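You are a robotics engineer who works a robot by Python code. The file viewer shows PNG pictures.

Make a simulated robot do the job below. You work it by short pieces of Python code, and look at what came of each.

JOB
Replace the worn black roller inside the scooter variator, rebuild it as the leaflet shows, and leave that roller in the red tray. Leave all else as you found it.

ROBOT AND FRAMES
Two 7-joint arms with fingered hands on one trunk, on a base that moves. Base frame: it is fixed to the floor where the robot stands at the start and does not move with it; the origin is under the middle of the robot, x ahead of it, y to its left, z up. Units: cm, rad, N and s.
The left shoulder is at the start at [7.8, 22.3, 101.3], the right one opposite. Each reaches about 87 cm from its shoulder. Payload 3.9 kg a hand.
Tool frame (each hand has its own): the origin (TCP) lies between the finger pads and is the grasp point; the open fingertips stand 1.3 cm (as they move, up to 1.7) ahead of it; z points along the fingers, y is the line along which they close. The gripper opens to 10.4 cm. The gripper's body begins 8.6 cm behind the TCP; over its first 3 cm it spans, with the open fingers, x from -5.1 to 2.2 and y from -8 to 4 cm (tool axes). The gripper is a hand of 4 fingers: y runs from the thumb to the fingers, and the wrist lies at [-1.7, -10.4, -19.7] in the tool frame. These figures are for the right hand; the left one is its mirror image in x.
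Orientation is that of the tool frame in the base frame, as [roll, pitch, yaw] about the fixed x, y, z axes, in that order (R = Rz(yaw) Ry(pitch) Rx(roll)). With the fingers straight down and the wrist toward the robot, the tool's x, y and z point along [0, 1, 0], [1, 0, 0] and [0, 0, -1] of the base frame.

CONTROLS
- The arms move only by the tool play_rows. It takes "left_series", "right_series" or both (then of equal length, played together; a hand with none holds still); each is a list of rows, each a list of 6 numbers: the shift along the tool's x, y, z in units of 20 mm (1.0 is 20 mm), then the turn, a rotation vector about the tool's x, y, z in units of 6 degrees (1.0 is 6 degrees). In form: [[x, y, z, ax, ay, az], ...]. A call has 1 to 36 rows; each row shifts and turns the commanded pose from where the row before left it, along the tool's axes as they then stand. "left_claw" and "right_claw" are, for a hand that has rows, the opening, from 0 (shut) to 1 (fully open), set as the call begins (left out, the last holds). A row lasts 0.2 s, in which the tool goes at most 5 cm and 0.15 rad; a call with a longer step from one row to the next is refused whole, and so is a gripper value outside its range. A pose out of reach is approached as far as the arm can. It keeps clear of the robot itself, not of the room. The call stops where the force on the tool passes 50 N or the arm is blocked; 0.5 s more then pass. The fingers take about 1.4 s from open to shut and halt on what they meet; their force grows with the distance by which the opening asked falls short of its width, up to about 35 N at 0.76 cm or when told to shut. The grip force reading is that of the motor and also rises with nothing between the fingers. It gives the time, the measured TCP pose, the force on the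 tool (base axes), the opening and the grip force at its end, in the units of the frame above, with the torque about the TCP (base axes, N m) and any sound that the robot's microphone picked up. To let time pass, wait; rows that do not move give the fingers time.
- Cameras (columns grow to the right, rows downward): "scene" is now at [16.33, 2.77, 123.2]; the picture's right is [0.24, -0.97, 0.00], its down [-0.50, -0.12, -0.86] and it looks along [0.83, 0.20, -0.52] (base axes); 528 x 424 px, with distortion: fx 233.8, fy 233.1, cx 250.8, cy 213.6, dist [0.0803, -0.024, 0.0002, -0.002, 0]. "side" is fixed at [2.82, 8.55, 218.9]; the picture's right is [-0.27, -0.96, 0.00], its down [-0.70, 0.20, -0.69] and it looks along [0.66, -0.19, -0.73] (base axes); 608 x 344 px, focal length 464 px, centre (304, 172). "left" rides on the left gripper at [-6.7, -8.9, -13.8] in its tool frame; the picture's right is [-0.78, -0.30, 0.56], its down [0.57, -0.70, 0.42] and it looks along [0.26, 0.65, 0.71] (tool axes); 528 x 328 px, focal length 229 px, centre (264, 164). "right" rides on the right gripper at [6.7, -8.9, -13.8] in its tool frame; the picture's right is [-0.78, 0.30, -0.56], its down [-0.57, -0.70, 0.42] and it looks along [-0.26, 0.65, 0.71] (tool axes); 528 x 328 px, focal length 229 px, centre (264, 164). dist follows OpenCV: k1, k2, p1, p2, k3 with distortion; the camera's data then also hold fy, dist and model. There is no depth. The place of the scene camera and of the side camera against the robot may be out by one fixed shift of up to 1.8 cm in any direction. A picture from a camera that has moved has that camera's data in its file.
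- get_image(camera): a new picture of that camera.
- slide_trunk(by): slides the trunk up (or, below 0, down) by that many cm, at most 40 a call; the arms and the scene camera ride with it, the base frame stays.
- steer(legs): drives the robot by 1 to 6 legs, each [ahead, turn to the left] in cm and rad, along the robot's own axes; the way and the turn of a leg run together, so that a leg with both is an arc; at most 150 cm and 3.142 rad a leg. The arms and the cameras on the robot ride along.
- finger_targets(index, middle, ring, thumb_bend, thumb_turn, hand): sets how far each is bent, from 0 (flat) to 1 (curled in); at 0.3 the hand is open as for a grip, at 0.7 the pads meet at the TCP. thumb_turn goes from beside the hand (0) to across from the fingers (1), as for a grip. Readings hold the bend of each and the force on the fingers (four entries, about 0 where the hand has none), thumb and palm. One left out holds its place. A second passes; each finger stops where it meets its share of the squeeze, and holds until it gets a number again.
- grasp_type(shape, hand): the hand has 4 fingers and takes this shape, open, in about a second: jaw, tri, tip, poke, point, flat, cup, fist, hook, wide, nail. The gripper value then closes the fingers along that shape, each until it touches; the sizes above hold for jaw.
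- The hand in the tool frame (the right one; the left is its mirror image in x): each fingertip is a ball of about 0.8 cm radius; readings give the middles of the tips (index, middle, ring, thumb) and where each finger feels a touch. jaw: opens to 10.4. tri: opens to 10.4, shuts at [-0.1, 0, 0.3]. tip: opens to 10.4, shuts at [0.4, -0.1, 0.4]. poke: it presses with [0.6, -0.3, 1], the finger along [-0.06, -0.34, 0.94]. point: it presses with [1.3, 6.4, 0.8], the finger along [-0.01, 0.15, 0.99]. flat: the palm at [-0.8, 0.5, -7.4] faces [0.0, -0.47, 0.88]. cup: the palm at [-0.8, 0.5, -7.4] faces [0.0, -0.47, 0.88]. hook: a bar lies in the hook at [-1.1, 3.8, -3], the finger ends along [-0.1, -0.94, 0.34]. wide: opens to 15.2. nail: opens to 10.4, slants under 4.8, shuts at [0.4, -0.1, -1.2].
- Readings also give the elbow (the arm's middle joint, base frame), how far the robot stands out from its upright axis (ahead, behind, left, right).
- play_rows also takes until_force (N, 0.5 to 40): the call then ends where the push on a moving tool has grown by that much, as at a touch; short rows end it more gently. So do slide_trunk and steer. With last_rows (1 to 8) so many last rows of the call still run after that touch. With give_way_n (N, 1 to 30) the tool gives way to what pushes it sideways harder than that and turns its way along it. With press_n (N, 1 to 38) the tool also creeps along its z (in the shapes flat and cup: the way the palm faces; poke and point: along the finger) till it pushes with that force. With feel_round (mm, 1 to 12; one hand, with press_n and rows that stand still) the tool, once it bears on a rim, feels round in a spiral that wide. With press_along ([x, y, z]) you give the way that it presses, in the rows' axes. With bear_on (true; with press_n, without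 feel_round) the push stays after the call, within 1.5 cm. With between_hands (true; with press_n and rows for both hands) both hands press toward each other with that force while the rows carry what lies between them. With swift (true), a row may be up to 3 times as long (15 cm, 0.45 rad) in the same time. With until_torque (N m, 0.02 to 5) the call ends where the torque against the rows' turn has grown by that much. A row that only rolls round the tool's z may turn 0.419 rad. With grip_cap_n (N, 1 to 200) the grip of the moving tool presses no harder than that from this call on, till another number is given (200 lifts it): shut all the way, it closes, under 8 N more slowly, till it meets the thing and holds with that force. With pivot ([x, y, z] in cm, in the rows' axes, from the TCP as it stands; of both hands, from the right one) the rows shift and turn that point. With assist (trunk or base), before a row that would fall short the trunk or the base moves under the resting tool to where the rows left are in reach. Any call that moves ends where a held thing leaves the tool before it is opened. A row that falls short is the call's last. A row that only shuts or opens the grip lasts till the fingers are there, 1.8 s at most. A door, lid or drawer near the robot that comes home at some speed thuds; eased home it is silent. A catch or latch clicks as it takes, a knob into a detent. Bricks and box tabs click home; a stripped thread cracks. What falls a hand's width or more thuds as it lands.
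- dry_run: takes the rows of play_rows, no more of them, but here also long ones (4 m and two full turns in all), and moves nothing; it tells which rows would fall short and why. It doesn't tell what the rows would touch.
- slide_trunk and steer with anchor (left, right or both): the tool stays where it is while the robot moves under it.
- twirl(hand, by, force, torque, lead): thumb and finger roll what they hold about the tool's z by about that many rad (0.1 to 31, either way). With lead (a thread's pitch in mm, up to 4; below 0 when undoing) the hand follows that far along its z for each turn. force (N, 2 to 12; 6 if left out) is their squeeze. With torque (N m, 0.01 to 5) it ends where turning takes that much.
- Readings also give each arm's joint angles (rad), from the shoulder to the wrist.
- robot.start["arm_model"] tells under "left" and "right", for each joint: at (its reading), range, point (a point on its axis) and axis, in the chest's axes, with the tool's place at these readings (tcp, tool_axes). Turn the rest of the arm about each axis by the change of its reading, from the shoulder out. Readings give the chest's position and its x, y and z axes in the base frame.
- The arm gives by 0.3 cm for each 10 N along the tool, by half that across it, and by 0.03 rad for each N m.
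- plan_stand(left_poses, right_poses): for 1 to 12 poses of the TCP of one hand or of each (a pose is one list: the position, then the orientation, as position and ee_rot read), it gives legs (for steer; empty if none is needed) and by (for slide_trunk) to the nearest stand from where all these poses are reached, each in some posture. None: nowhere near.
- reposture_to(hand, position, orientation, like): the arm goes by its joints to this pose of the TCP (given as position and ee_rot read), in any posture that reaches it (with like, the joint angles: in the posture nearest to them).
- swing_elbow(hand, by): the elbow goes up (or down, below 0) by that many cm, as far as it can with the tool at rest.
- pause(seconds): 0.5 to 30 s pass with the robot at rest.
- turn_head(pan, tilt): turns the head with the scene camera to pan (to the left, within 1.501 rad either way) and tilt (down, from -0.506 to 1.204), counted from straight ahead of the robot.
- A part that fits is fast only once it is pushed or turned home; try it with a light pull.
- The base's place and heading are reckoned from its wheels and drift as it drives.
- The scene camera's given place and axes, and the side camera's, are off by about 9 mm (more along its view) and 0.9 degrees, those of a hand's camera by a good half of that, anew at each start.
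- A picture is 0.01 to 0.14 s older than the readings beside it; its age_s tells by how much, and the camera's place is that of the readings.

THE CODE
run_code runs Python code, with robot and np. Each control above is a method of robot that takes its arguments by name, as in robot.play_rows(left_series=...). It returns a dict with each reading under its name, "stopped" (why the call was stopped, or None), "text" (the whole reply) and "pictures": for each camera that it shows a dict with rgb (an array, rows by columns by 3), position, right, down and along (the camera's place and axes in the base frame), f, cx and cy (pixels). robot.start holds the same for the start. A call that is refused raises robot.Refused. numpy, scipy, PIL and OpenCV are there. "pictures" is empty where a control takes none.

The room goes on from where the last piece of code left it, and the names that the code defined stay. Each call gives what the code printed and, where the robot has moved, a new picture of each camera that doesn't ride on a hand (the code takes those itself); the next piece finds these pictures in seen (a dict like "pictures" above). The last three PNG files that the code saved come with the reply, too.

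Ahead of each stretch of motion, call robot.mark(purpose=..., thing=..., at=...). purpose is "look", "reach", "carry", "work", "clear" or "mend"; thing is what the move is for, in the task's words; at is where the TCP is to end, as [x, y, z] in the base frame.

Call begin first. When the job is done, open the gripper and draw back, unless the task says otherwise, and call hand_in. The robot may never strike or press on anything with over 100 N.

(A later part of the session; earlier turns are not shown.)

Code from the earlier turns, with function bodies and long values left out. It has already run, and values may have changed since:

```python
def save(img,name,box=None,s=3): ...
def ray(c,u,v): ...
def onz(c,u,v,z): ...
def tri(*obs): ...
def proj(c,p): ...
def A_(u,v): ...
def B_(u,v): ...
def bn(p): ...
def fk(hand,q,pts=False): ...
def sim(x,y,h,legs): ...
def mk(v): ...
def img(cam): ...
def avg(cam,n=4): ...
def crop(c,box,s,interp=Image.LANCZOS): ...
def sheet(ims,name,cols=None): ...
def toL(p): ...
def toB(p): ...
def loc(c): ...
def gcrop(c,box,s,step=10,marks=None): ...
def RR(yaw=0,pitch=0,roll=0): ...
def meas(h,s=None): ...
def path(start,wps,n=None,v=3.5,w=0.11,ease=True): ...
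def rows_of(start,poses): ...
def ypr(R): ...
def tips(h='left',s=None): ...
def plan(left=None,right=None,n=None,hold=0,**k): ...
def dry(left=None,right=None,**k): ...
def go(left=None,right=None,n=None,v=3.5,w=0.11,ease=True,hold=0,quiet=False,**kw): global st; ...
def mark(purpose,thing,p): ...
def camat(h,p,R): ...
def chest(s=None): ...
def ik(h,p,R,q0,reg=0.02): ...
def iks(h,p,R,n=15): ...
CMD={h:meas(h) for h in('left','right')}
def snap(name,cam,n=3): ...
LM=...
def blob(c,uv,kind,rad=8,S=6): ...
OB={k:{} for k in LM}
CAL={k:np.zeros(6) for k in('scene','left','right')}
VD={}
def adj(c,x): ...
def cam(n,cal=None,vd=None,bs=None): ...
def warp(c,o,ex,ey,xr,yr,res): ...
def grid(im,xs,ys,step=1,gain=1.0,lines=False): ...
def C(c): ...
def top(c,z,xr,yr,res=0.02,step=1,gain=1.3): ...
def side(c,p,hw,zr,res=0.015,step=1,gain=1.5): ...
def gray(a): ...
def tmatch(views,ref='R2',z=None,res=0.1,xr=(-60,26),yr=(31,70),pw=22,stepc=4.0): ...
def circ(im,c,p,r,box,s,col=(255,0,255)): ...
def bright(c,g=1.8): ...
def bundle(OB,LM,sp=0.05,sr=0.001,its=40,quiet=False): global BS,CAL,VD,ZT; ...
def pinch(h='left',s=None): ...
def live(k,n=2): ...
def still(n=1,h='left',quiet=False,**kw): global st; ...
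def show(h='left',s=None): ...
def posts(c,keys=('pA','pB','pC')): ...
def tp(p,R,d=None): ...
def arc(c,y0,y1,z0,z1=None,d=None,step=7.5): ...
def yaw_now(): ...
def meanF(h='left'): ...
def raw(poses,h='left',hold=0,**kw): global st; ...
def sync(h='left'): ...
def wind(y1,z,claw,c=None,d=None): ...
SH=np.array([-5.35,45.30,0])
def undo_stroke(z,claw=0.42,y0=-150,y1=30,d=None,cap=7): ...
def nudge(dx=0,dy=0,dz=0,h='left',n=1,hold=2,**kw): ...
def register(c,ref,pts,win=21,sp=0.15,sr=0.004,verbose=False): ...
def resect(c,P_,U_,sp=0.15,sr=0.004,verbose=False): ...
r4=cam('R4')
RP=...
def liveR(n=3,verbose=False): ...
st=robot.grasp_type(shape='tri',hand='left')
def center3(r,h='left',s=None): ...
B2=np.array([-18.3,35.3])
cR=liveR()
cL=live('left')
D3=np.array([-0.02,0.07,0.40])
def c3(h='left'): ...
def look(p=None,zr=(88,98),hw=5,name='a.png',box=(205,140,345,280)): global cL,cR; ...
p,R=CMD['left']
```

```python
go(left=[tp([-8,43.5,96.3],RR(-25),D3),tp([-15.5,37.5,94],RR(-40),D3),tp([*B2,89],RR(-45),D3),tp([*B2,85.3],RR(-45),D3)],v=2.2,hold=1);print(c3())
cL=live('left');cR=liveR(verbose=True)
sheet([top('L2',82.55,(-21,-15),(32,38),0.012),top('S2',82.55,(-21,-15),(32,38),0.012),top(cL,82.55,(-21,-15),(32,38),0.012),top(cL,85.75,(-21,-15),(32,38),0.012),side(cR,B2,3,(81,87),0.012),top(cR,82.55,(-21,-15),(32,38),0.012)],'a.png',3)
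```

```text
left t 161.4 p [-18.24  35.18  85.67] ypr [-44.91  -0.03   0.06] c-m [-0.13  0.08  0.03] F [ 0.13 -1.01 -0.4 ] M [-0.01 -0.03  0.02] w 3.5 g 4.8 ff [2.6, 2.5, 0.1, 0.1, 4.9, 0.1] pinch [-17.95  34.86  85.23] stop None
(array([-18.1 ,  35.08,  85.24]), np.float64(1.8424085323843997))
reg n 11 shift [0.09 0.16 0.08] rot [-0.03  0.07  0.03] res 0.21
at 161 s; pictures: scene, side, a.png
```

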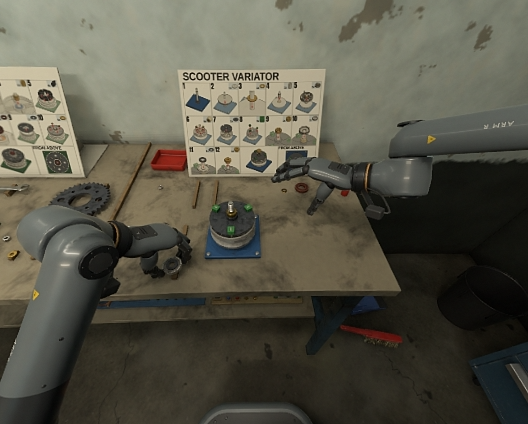

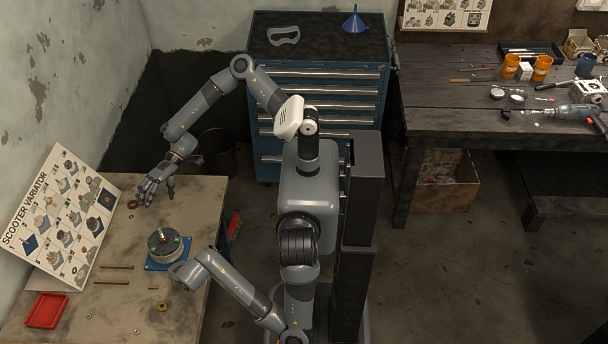

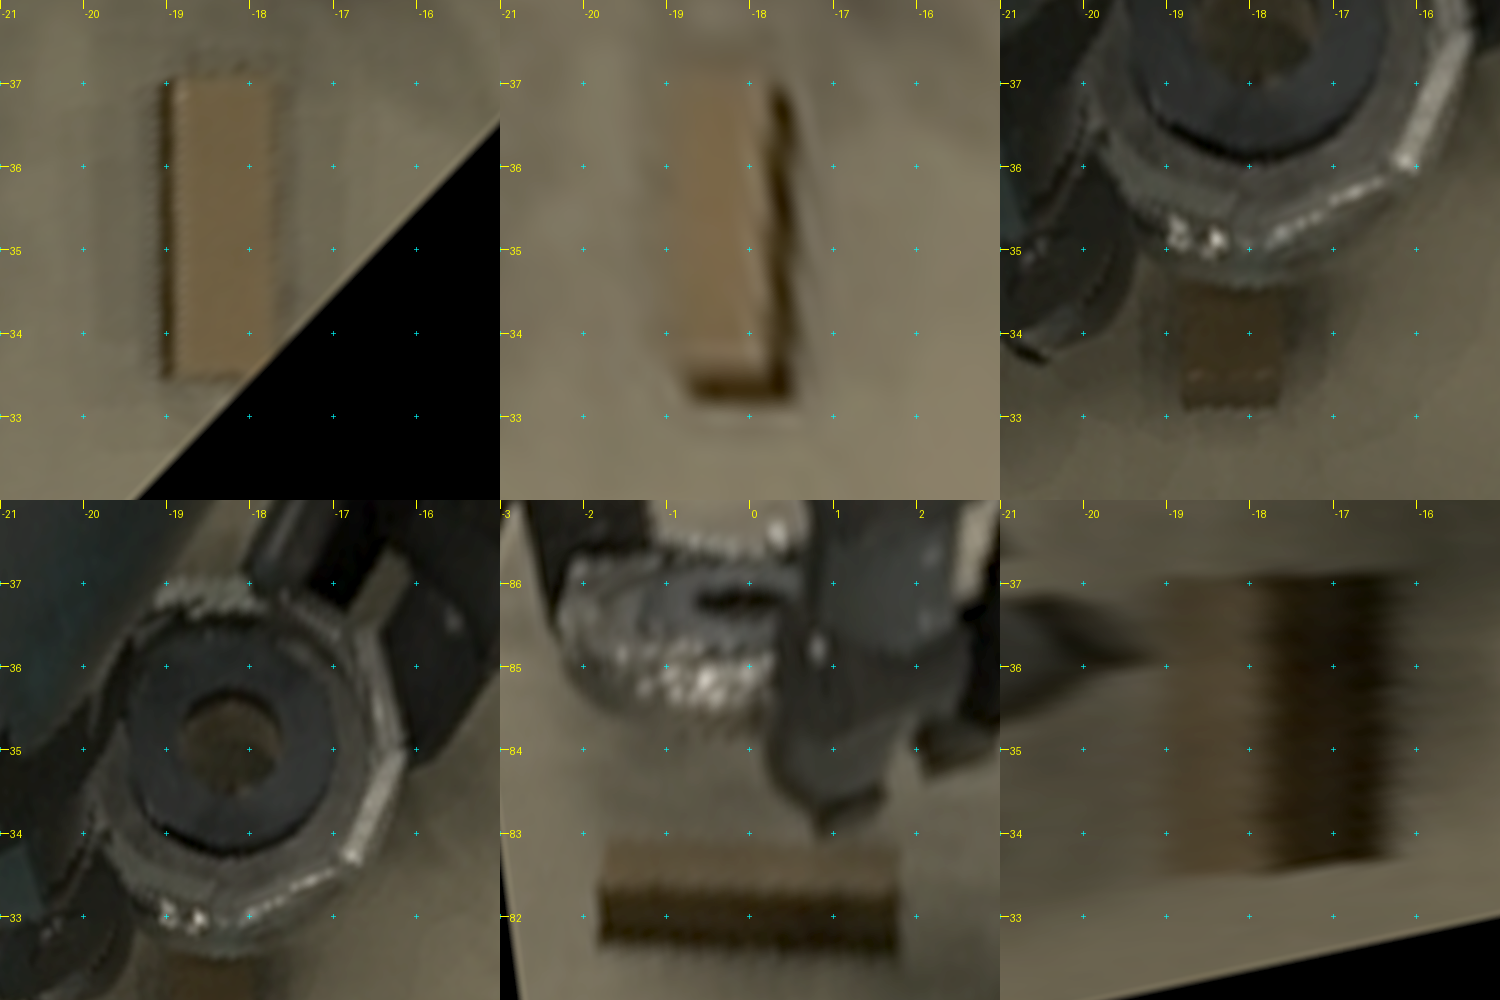

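```python
p,R=CMD['left']
go(left=[(p+[0.03,0.1,-1.8],R)],v=0.8,quiet=True)
go(left=[(p+[0.03,0.1,-3.0],R)],v=0.15,ease=False,until_force=2.0);print(c3())
cL=live('left');cR=liveR()
sheet([top(cL,83.35,(-21,-15),(32,38),0.01),side(cR,B2,3,(81,87),0.01)],'a.png')
```

```text
left t 164.1 p [-18.17  35.31  83.27] ypr [-44.91  -0.15   0.06] c-m [0. 0. 0.] F [0.63 0.32 0.1 ] M [-0.    0.01  0.  ] w 3.5 g 4.9 ff [2.8, 2.8, 0.1, 0.0, 5.9, 0.1] pinch [-17.95  34.93  82.91] stop stopped in row 6 (left hand): the force on the tool changed by as much as was asked; the commanded pose now lies on the row's line, as far along as the tool got
    ["stopped in row 6 (left hand): the force on the tool changed by as much as was asked; the commanded pose now lies on the row's line, as far along as the tool got"]
(array([-18.14,  35.21,  82.89]), np.float64(1.8697234780743102))
at 164 s; pictures: scene, side, a.png
```

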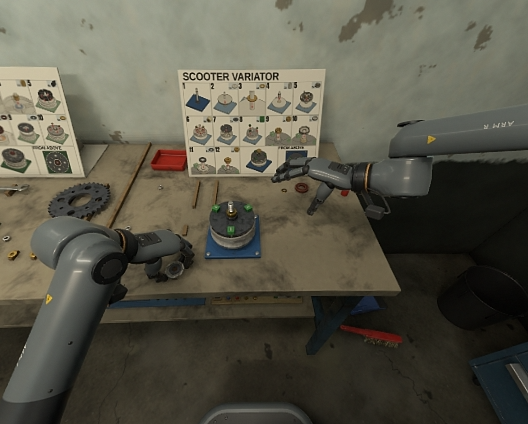

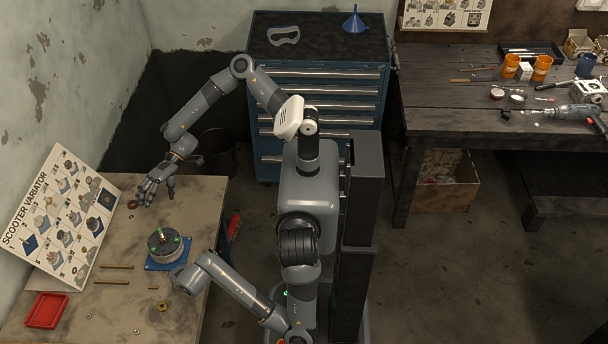

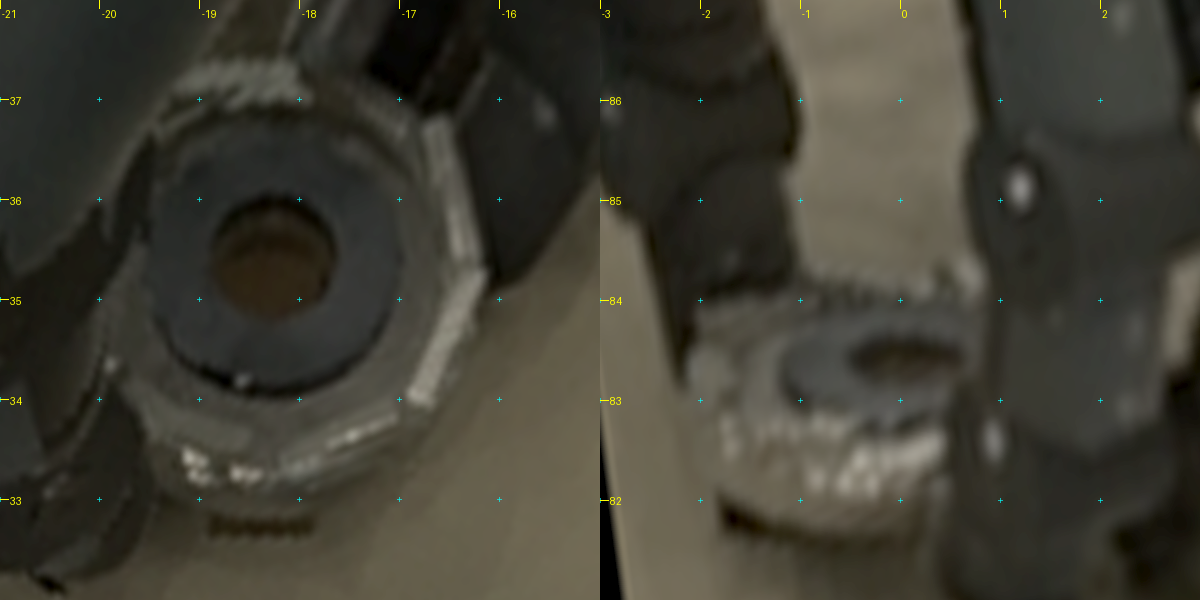

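```python
CUPP=dict(p=meas('left'),c=c3()[0],cL=cL)
mark('clear','starter cup with its washer',[-18.2,35.3,87])
p,R=CMD['left']
go(left=[(p,R)],n=1,left_claw=0.5,quiet=True)
go(left=[(p+[0,0,3.5],R)],v=1.8,quiet=True);snap('L9','left')
mark('reach','lower nut of the variator',[-5.35,45.3,91.85])
go(left=[tp([-16,38,96],RR(-75),D3),tp([-9,43.5,98],RR(-120),D3),tp([SH[0],SH[1],97.5],RR(-150),D3),tp([SH[0],SH[1],94],RR(-150),D3)],v=3,w=0.12,left_claw=0.35,hold=1);print(c3(),st['left_fingertips'])
snap('L10','left')
look()
sheet([top('L9',83.35,(-21,-15),(32,38),0.01)],'b.png')
```

```text
left t 171.2 p [-5.54 45.37 94.58] ypr [-150.1     0.21    0.23] c-m [ 0.17  0.   -0.18] F [-0.79  0.15 -0.2 ] M [-0.02 -0.01  0.03] w 3.73 g 0.1 ff [0.0, 0.1, 0.1, 0.0, 0.0, 0.0] pinch [-5.96 45.17 94.24] stop None
(array([-5.45, 45.36, 94.21]), np.float64(1.8993626708178983)) [[-0.91, 2.57, 0.41], [1.01, 2.59, 0.44], [2.95, -0.68, -5.39], [-0.03, -2.64, 0.27]]
at 171 s; pictures: scene, side, a.png, b.png
```

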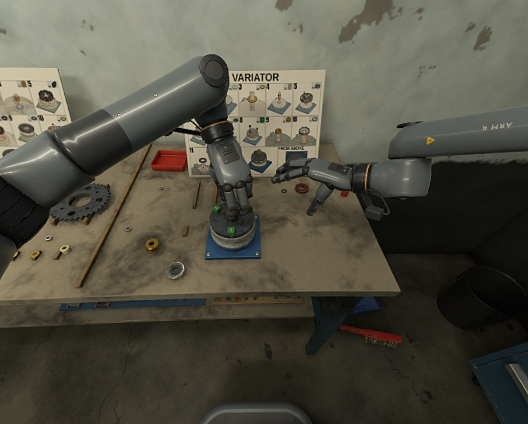

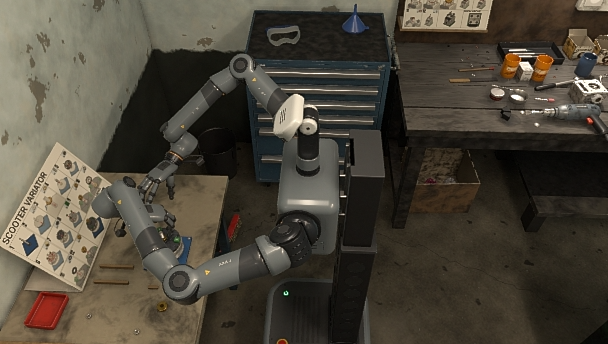

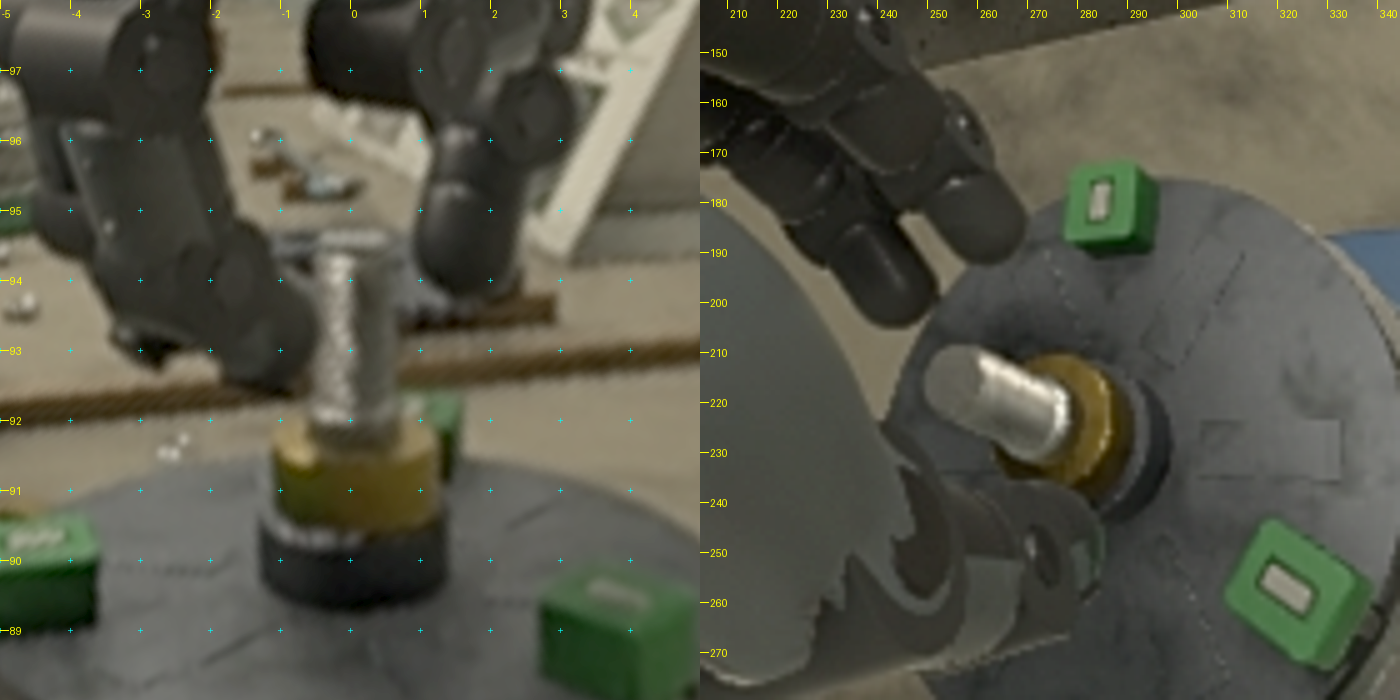

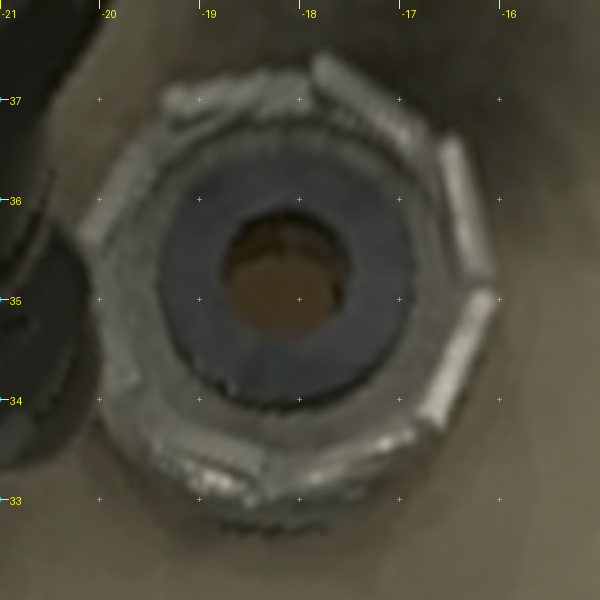

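```python
for n in('L5','L6','L8','L10','L7','L9'):
    c=cam(n)
    for k in('pA','pB','pC','FR','BR','BL','FL'):
        uv=proj(c,LM[k])[0]
        if not(8<uv[0]<520 and 8<uv[1]<320): continue
        b=blob(c,uv,'post' if k[0]=='p' else 'screw',rad=8)
        if b is not None and np.linalg.norm(b-uv)<6: OB[k][n]=b;print(n,k,(onz(c,*b,LM[k][2])-LM[k])[:2],end='; ')
    print()
for k in [k for k in OB if k[0]=='T']: OB.pop(k)
tmatch(['L3','R2','L2','L4','R1','L1','S2','S1','R3','R4','L5','L6','L7','L8','L9','L10'])
old={k:LM[k].copy() for k in LM};oldCAL={k:v.copy() for k,v in CAL.items()};oldVD=dict(VD)
bundle(OB,LM,sp=0.07,sr=0.0015)
```

```text
L5 pA [0.22 0.01]; L5 pB [ 0.19 -0.01]; L5 BR [ 0.24 -0.09]; L5 BL [ 0.26 -0.11]; L5 FL [ 0.24 -0.06]; 
L6 pA [ 0.01 -0.16]; L6 pC [ 0.02 -0.17]; L6 FR [ 0.05 -0.17]; L6 BR [ 0.01 -0.18]; L6 BL [-0.53  0.61]; 
L8 pA [ 0.08 -0.09]; L8 pB [ 0.11 -0.12]; L8 pC [ 0.06 -0.14]; L8 FR [ 0.06 -0.07]; L8 BR [ 0.06 -0.12]; L8 FL [ 0.09 -0.1 ]; 
L10 pA [ 0.33 -0.05]; L10 pB [ 0.32 -0.11]; L10 BR [ 0.35 -0.13]; L10 FL [ 0.39 -0.1 ]; 
L7 FL [ 0.04 -0.23]; 
L9 pA [0.23 0.07]; L9 pB [0.21 0.08]; L9 BR [1.36 1.08]; L9 FL [ 0.2  -0.01]; 
patches 61
L1 25 med 0.09 max 1.77 [-0.01  0.06 -0.07] [-0.14  0.06  0.02]
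L10 6 med 0.16 max 0.22 [ 0.04  0.02 -0.09] [0.01 0.04 0.04]
L2 36 med 0.06 max 1.48 [0.05 0.01 0.02] [0.01 0.03 0.01]
L3 32 med 0.06 max 0.48 [0.02 0.03 0.04] [ 0.01 -0.07 -0.04]
L4 22 med 0.11 max 0.39 [ 0.07 -0.04  0.01] [ 0.02 -0.01 -0.  ]
L5 8 med 0.18 max 0.34 [-0.01 -0.03  0.03] [-0.04 -0.03  0.05]
L6 13 med 0.08 max 4.76 [ 0.02 -0.02  0.05] [ 0.07  0.05 -0.02]
L7 5 med 0.10 max 0.15 [-0.09 -0.06  0.01] [ 0.06 -0.07 -0.01]
L8 20 med 0.08 max 0.16 [-0.06 -0.04 -0.02] [ 0.03 -0.02 -0.04]
L9 12 med 0.15 max 4.52 [-0.02  0.06  0.01] [-0.04  0.05 -0.02]
R1 34 med 0.11 max 1.45 [0.   0.02 0.1 ] [-0.09  0.01  0.01]
R2 44 med 0.06 max 1.14 [ 0.05  0.   -0.03] [ 0.02  0.02 -0.03]
R3 15 med 0.08 max 0.15 [-0.02 -0.03  0.08] [ 0.02  0.04 -0.01]
R4 17 med 0.16 max 0.47 [-0.03 -0.   -0.14] [ 0.03 -0.08  0.03]
S1 65 med 0.05 max 0.45 [-0.02 -0.    0.06] [-0.02  0.02  0.02]
S2 62 med 0.06 max 0.40 [-0.01 -0.   -0.04] [ 0.03 -0.01 -0.  ]
scene [-0.94 -0.31  0.45] [0.3  0.21 0.49] sd [0.11 0.1  0.11]
left [ 0.11 -0.32 -0.17] [ 0.24  0.16 -0.35] sd [0.05 0.05 0.06]
right [ 0.17 -0.31  0.3 ] [-0.12 -0.54 -0.29] sd [0.07 0.07 0.07]
ZT 81.85163160690034 0.0717205787986636 fix [[-0.2, 1.8], [1.5, 0.4], [-0.8, 0.1], [-1.9, -0.6]]
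shaft [-5.22 45.28 94.66] [0.03 0.03 0.07]
pA [-5.19 40.75 90.86] [0.03 0.03 0.07]
pB [-9.14 47.5  90.87] [0.03 0.03 0.07]
pC [-1.32 47.56 90.87] [0.04 0.03 0.07]
FR [ 0.78 39.39 83.  ] [0.04 0.03 0.07]
BR [ 0.66 51.27 82.99] [0.04 0.04 0.07]
BL [-11.34  51.14  83.48] [0.04 0.04 0.09]
FL [-11.11  39.31  82.97] [0.03 0.03 0.07]
at 171 s; pictures: none, as the robot has not moved
```

```python
OB['BL'].pop('L6');OB['BR'].pop('L9')
uvs=proj(r4,RP);zs=[p[2]+0.05 for p in RP]
bundle(OB,LM,sp=0.07,sr=0.0015,quiet=True)
r4=cam('R4');RP=[onz(r4,u,v,z) for (u,v),z in zip(uvs,zs)]
SH=np.array([*LM['shaft'][:2],0]);print(SH)
def half(h='left'): CMD[h]=((CMD[h][0]+meas(h)[0])/2,CMD[h][1])
D3=np.array([0.05,0.1,0.40])
half()
go(left=[tp([SH[0],SH[1],91.5],RR(-150),D3)],v=0.9,hold=1,until_force=4);print(c3())
if not st['stopped']:
    mark('work','lower nut of the variator',[-5.2,45.3,92])
    still(1,left_claw=0.0,grip_cap_n=12);print(c3(),st['left_fingertips'])
look()
```

```text
scene [-0.94 -0.32  0.46] [0.3  0.21 0.49] sd [0.11 0.1  0.11]
left [ 0.12 -0.32 -0.17] [ 0.25  0.14 -0.34] sd [0.05 0.05 0.06]
right [ 0.17 -0.31  0.3 ] [-0.11 -0.54 -0.28] sd [0.07 0.07 0.07]
ZT 81.8540060128362 0.07171442895457529 fix [[-0.2, 1.8], [1.5, 0.4], [-0.7, 0.1], [-1.8, -0.6]]
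shaft [-5.22 45.28 94.66] [0.03 0.03 0.07]
pA [-5.19 40.75 90.86] [0.03 0.03 0.07]
pB [-9.14 47.5  90.88] [0.03 0.03 0.07]
pC [-1.33 47.56 90.87] [0.04 0.03 0.07]
FR [ 0.78 39.39 83.  ] [0.04 0.03 0.07]
BR [ 0.65 51.27 82.97] [0.04 0.04 0.07]
BL [-11.25  51.18  83.12] [0.04 0.04 0.1 ]
FL [-11.11  39.31  82.98] [0.03 0.03 0.07]
[-5.22 45.28  0.  ]
left t 172.7 p [-5.2  45.34 91.89] ypr [-149.99    0.21    0.17] c-m [-0.11  0.01  0.01] F [ 0.31  0.63 -0.8 ] M [0.04 0.   0.04] w 3.73 g 0.1 ff [0.0, 0.0, 0.0, 0.1, 0.0, 0.0] pinch [-5.63 45.13 91.55] stop None
(array([-5.11, 45.33, 91.52]), np.float64(1.8993626708178983))
left t 174.4 p [-5.19 45.31 91.91] ypr [-150.1     0.21    0.17] c-m [-0.12  0.03 -0.01] F [0.94 1.27 0.5 ] M [-0.02 -0.02 -0.02] w 1.74 g 8.7 ff [2.5, 4.5, 0.0, 0.0, 7.8, 0.0] pinch [-5.6  45.19 91.51] stop None
(array([-5.2, 45.3, 91.5]), np.float64(0.9654638893441856)) [[-0.85, 1.56, 0.46], [1.13, 1.35, 0.44], [2.93, -0.75, -5.78], [0.02, -1.76, 0.34]]
at 174 s; pictures: scene, side, a.png
```

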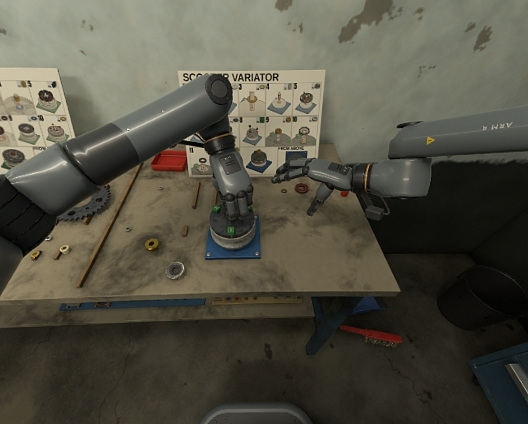

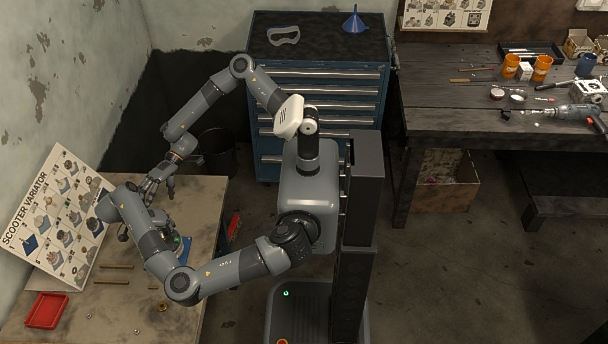

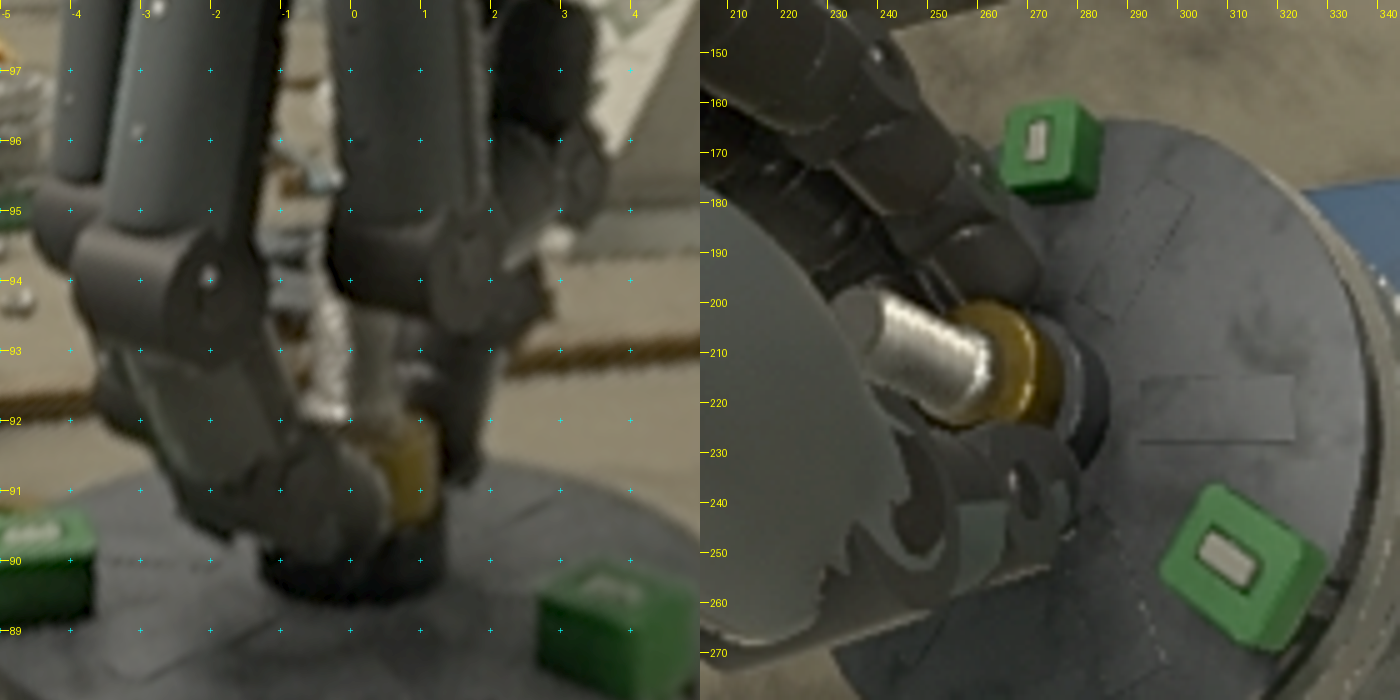

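```python
def turn(y1,d=None,w=0.13,dz=0,**kw):
    d=center3(0)[0] if d is None else d
    p,R=CMD['left'];c=p+R@d;wp=arc(c,yaw_now(),y1,c[2],c[2]+dz,d=d)
    go(left=wp,w=w,quiet=True,**kw)
    if not st['stopped'] and 'press_n' in kw: CMD['left']=(np.r_[wp[-1][0][:2],meas('left')[0][2]],wp[-1][1])
print(center3(0))
turn(30,press_n=2,press_along=[0,0,-1]);show();print(c3())
look();posts(cR,('pA','pC'));posts(cL)
```

```text
(array([-0.01,  0.01,  0.41]), np.float64(0.9654638893441856))
left t 180.6 p [-5.28 45.29 93.83] ypr [29.76  0.21 -0.17] c-m [-0.06  0.03  0.  ] F [ 0.27  1.36 -0.3 ] M [ 0.01  0.01 -0.01] w 1.65 g 8.4 ff [3.5, 5.9, 0.0, 0.0, 7.6, 0.0] pinch [-4.87 45.41 93.43] stop None
(array([-5.27, 45.3 , 93.42]), np.float64(0.9654638893441856))
pA [-1.1   0.25] [-0.1  -0.03  0.  ]
pB [ 2.41 -7.47] [0.14 0.78 0.  ]
pC [-0.98 -0.04] [-0.08  0.01  0.  ]
at 181 s; pictures: scene, side, a.png
```

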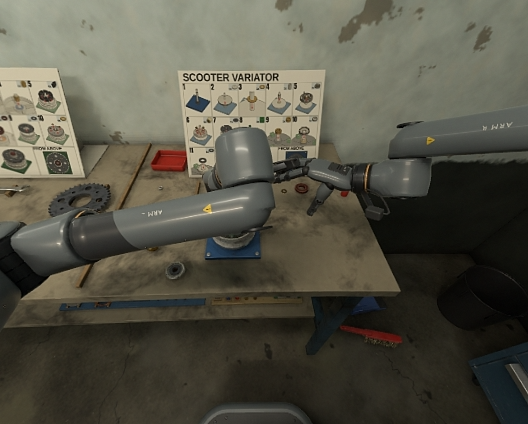

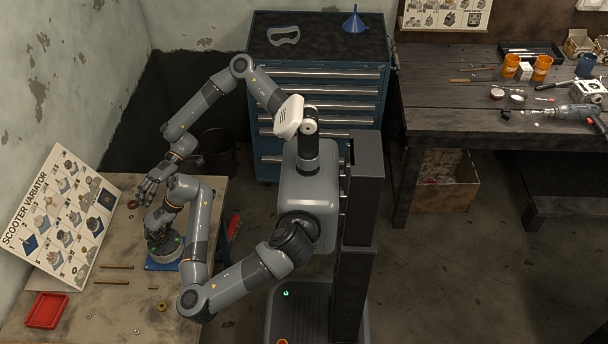

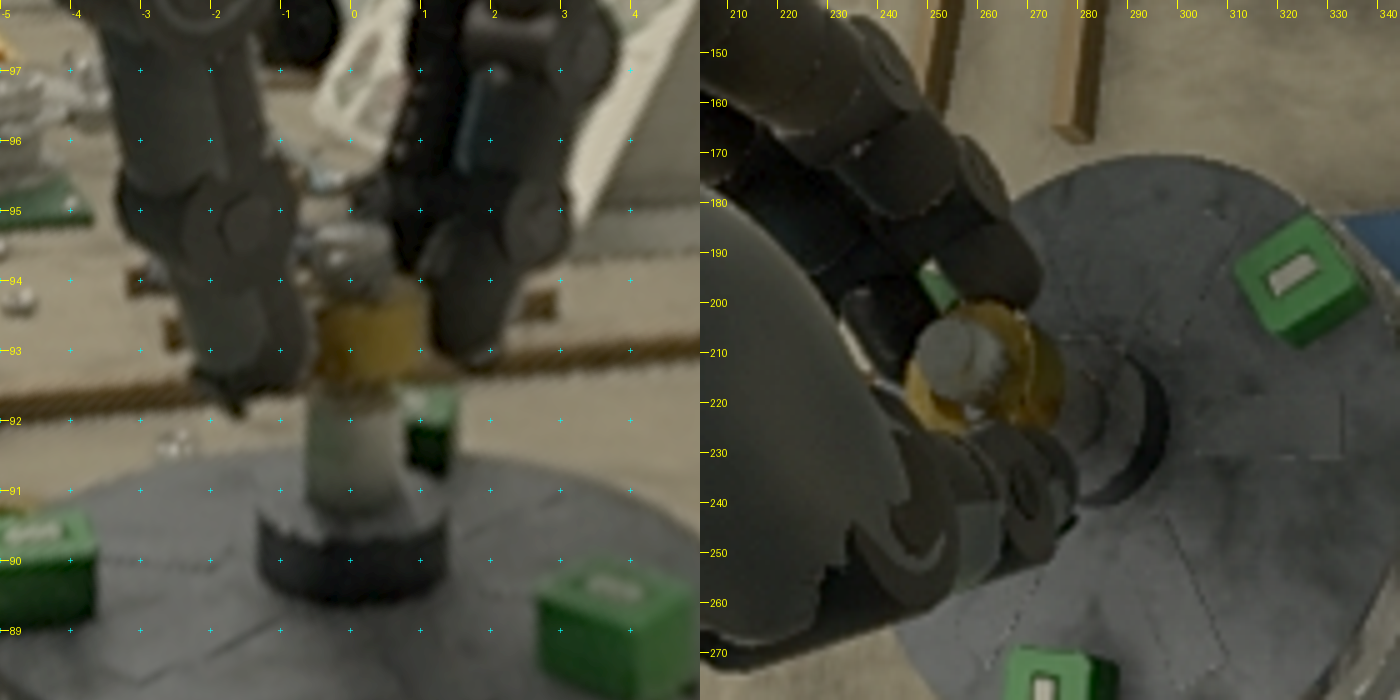

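```python
B1=np.array([-18.2,47.25]);D3=np.array([0,0.01,0.41])
mark('carry','brass spacer of the variator',[*B1,83.8])
p,R=CMD['left']
go(left=[(p+[0.02,0.05,2.7],R)],v=0.5,until_force=5);print(c3())
look(zr=(90,100));SP1=dict(p=meas('left'),cL=cL,cR=cR)
if not st['stopped']:
    go(left=[tp([-8,45.6,96.8],RR(15),D3),tp([-15.5,46.8,94],RR(-30),D3),tp([*B1,89.5],RR(-50),D3),tp([*B1,85.8],RR(-50),D3)],v=2.5,w=0.12,hold=1);print(c3())
    cL=live('left')
    sheet([top('L2',82.6,(-21,-15),(44,50),0.012),top(cL,82.6,(-21,-15),(44,50),0.012),top(cL,c3()[0][2]+0.3,(-21,-15),(44,50),0.012)],'b.png',3)
```

```text
left t 182.4 p [-5.38 45.3  96.63] ypr [29.7   0.15 -0.23] c-m [ 0.06  0.07 -0.1 ] F [ 0.57  0.19 -0.9 ] M [-0.01  0.01 -0.01] w 1.7 g 7.7 ff [2.9, 5.9, 0.1, 0.0, 7.6, 0.0] pinch [-4.97 45.37 96.28] stop None
(array([-5.46, 45.23, 96.32]), np.float64(0.943344299462114))
left t 186.1 p [-18.17  47.27  86.3 ] ypr [-50.01   0.26  -0.06] c-m [-0.04 -0.03 -0.09] F [ 0.89 -0.44 -0.1 ] M [ 0.   -0.04  0.02] w 1.81 g 8.0 ff [2.9, 6.4, 0.0, 0.1, 8.0, 0.0] pinch [-18.06  46.9   85.98] stop None
(array([-18.3 ,  47.37,  86.01]), np.float64(0.9274828861636075))
at 186 s; pictures: scene, side, a.png, b.png
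```

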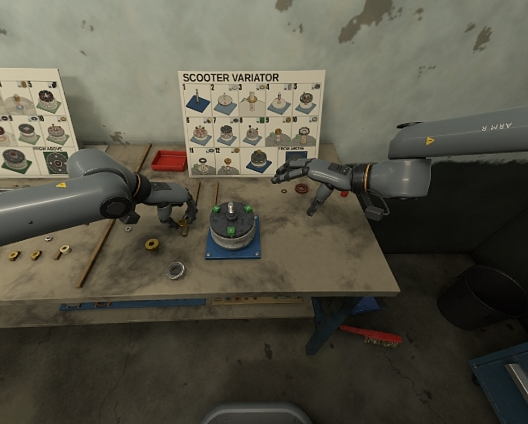

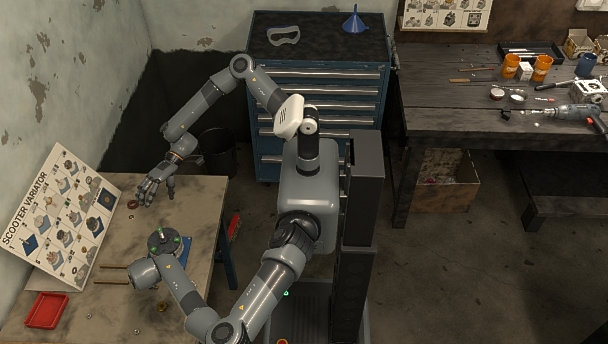

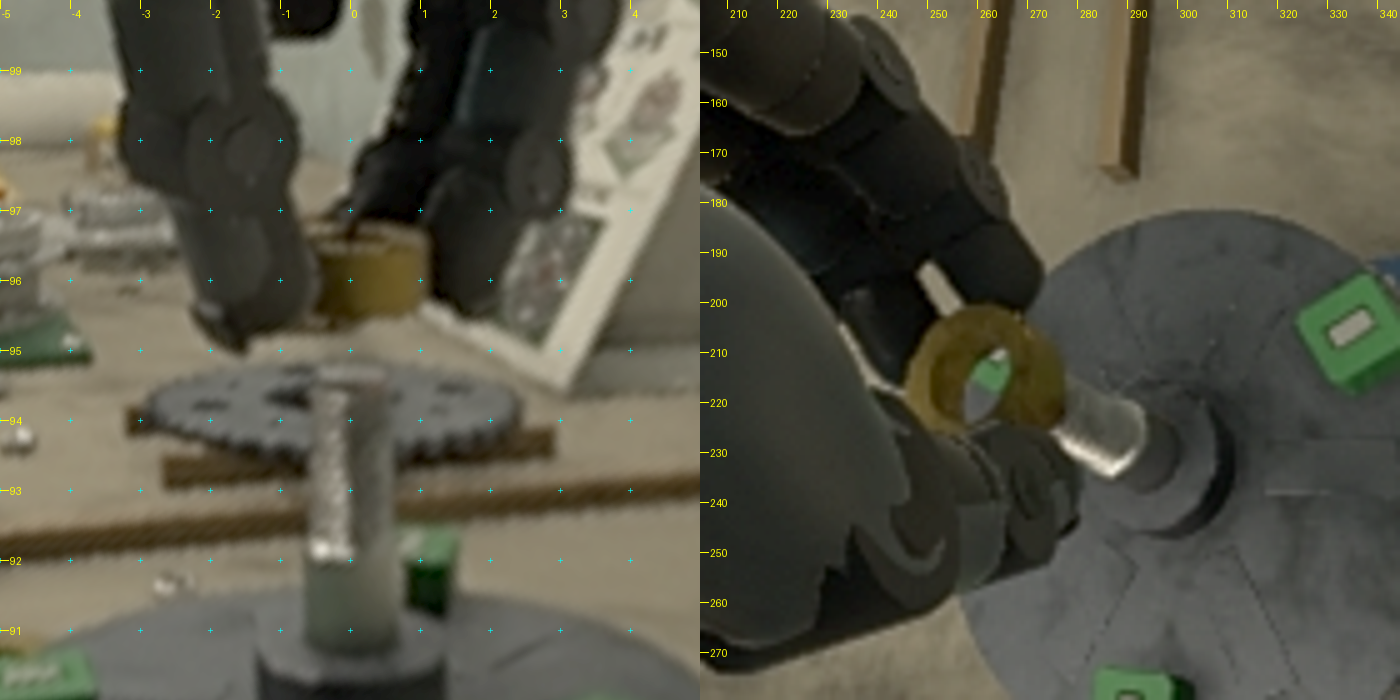

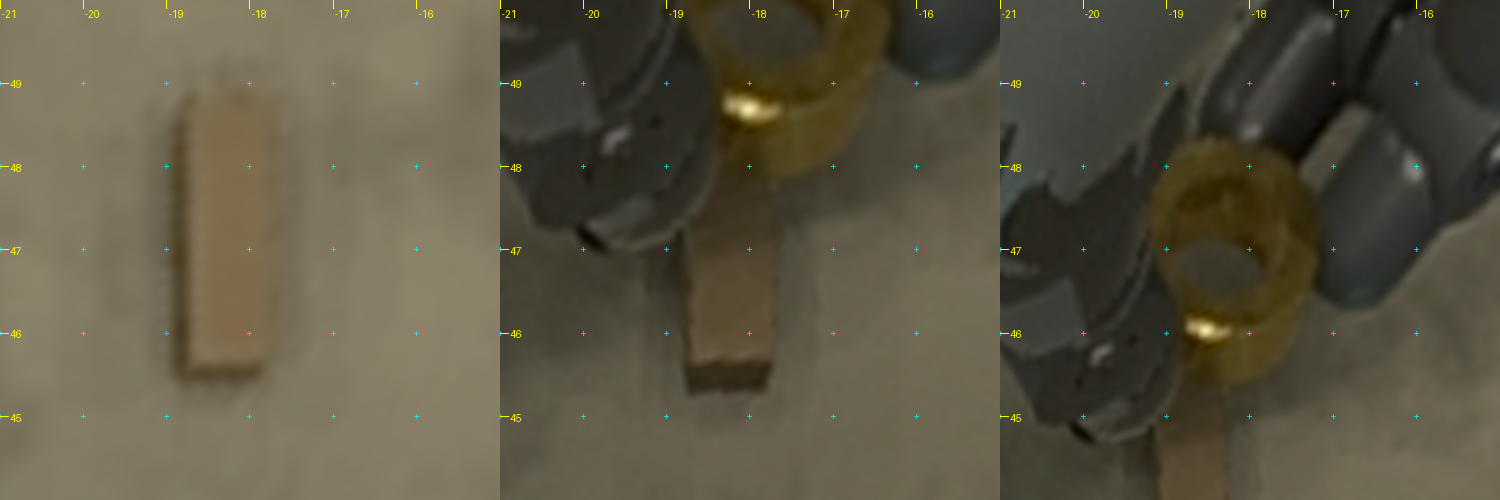

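```python
p,R=CMD['left']
go(left=[(p+[0,-0.03,-2.1],R)],v=0.8,quiet=True)
go(left=[(p+[0,-0.03,-3.3],R)],v=0.15,ease=False,until_force=2.0);print(c3())
if st['stopped']:
    SPP=dict(p=meas('left'),c=c3()[0],cL=live('left'))
    mark('clear','brass spacer of the variator',[*B1,87])
    p,R=CMD['left']
    go(left=[(p,R)],n=1,left_claw=0.35,quiet=True)
    go(left=[(p+[0,0,3.5],R)],v=1.8,quiet=True);snap('L11','left')
    mark('reach','back-left green guide',[-9.5,47.5,95])
    go(left=[tp([-17,47.4,94],RR(-40)),tp([-11,47.5,97],RR(-30))],v=2.5,quiet=True)
    st=robot.grasp_type(shape='tip',hand='left')
    go(left=[tp([*LM['pB'][:2],96.5],RR(-30))],n=5,hold=2,left_claw=0.26);print(st['left_fingertips'])
    look(LM['pB'],zr=(88,98))
    sheet([top('L11',83.6,(-21,-15),(44,50),0.01),top(cL,90.87,(-12,-6),(44.5,50.5),0.01)],'b.png')
```

```text
left t 188.6 p [-18.2   47.25  83.99] ypr [-50.01   0.26   0.06] c-m [0. 0. 0.] F [-0.59 -0.73  0.5 ] M [0.   0.   0.01] w 1.85 g 9.8 ff [3.0, 7.8, 0.0, 0.0, 8.5, 0.0] pinch [-18.1   46.88  83.67] stop stopped in row 4 (left hand): the force on the tool changed by as much as was asked; the commanded pose now lies on the row's line, as far along as the tool got
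    ["stopped in row 4 (left hand): the force on the tool changed by as much as was asked; the commanded pose now lies on the row's line, as far along as the tool got"]
(array([-18.29,  47.25,  83.71]), np.float64(0.8959838426046702))
left t 195.8 p [-9.44 47.79 96.87] ypr [-30.13  -0.32   0.06] c-m [-0.03  0.01  0.02] F [-0.26  0.76  0.  ] M [0.01 0.01 0.01] w 2.72 g 0.0 ff [0.0, 0.0, 0.0, 0.1, 0.0, 0.0] pinch [-9.15 47.49 96.62] stop None
[[-0.8, 1.81, 0.33], [1.09, -0.28, -4.7], [3.01, -0.73, -5.56], [-0.01, -2.03, 0.18]]
at 196 s; pictures: scene, side, a.png, b.png
```

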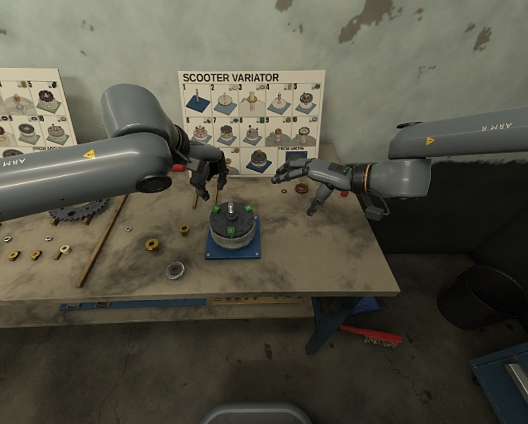

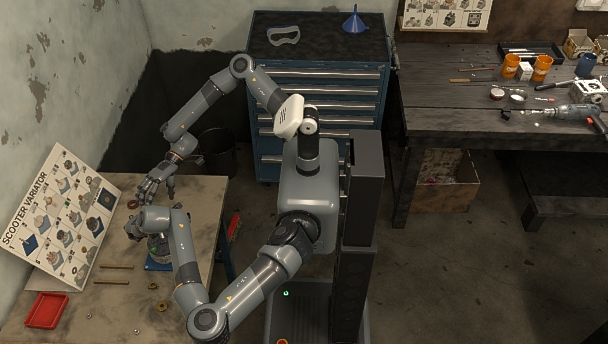

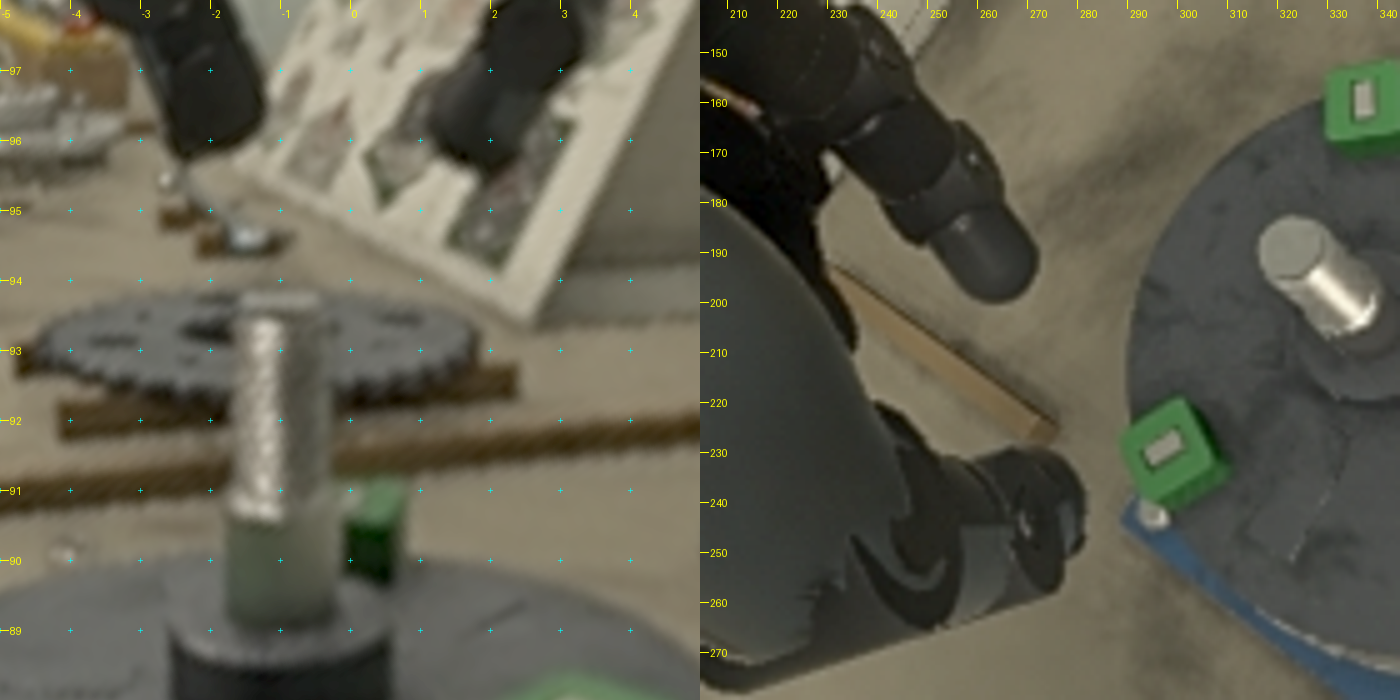

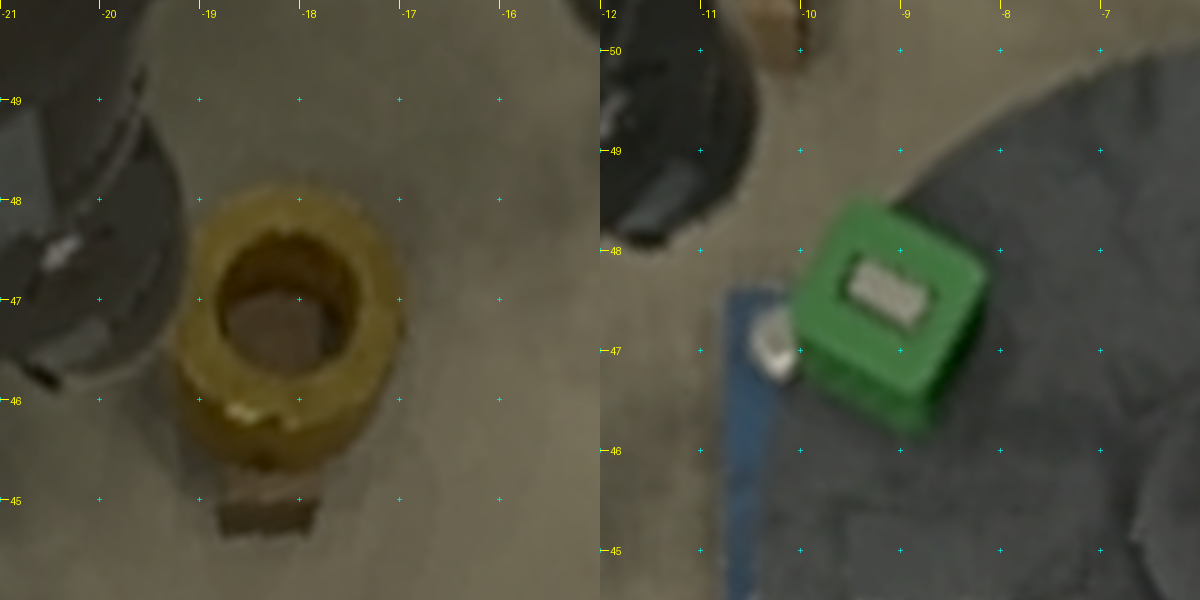

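```python
DG=np.array([-0.38,-0.08,0.32])
GY={'pA':-75,'pB':-15,'pC':45}
def grip_guide(k,z=91.0):
    c=LM[k]
    go(left=[tp([c[0],c[1],92.3],RR(GY[k]),DG)],v=1.5,hold=1,quiet=True);half()
    go(left=[tp([c[0],c[1],z],RR(GY[k]),DG)],v=0.3,ease=False,until_force=3)
    still(1,left_claw=0.0,grip_cap_n=4);print(st['left_fingertips'])
grip_guide('pB')
look(LM['pB'],zr=(88,94),hw=3,box=(230,175,310,255))
```

```text
left t 198.4 p [-9.44 47.69 91.27] ypr [-14.83   0.02   0.06] c-m [-0.04 -0.02  0.05] F [-0.1   0.28  1.3 ] M [-0.02  0.    0.01] w 2.69 g 0.1 ff [0.5, 0.1, 0.0, 0.0, 0.0, 0.0] pinch [-8.99 47.54 90.96] stop None
left t 199.9 p [-9.44 47.7  91.32] ypr [-14.83   0.09   0.06] c-m [-0.05 -0.03  0.  ] F [1.51 1.15 0.6 ] M [0.05 0.01 0.03] w 0.89 g 4.0 ff [4.2, 0.0, 0.1, 0.0, 3.1, 0.1] pinch [-9.1  47.41 90.91] stop None
[[-0.76, 1.08, 0.49], [1.14, -0.3, -5.06], [3.02, -0.73, -5.89], [-0.05, -1.48, 0.32]]
at 200 s; pictures: scene, side, a.png
```

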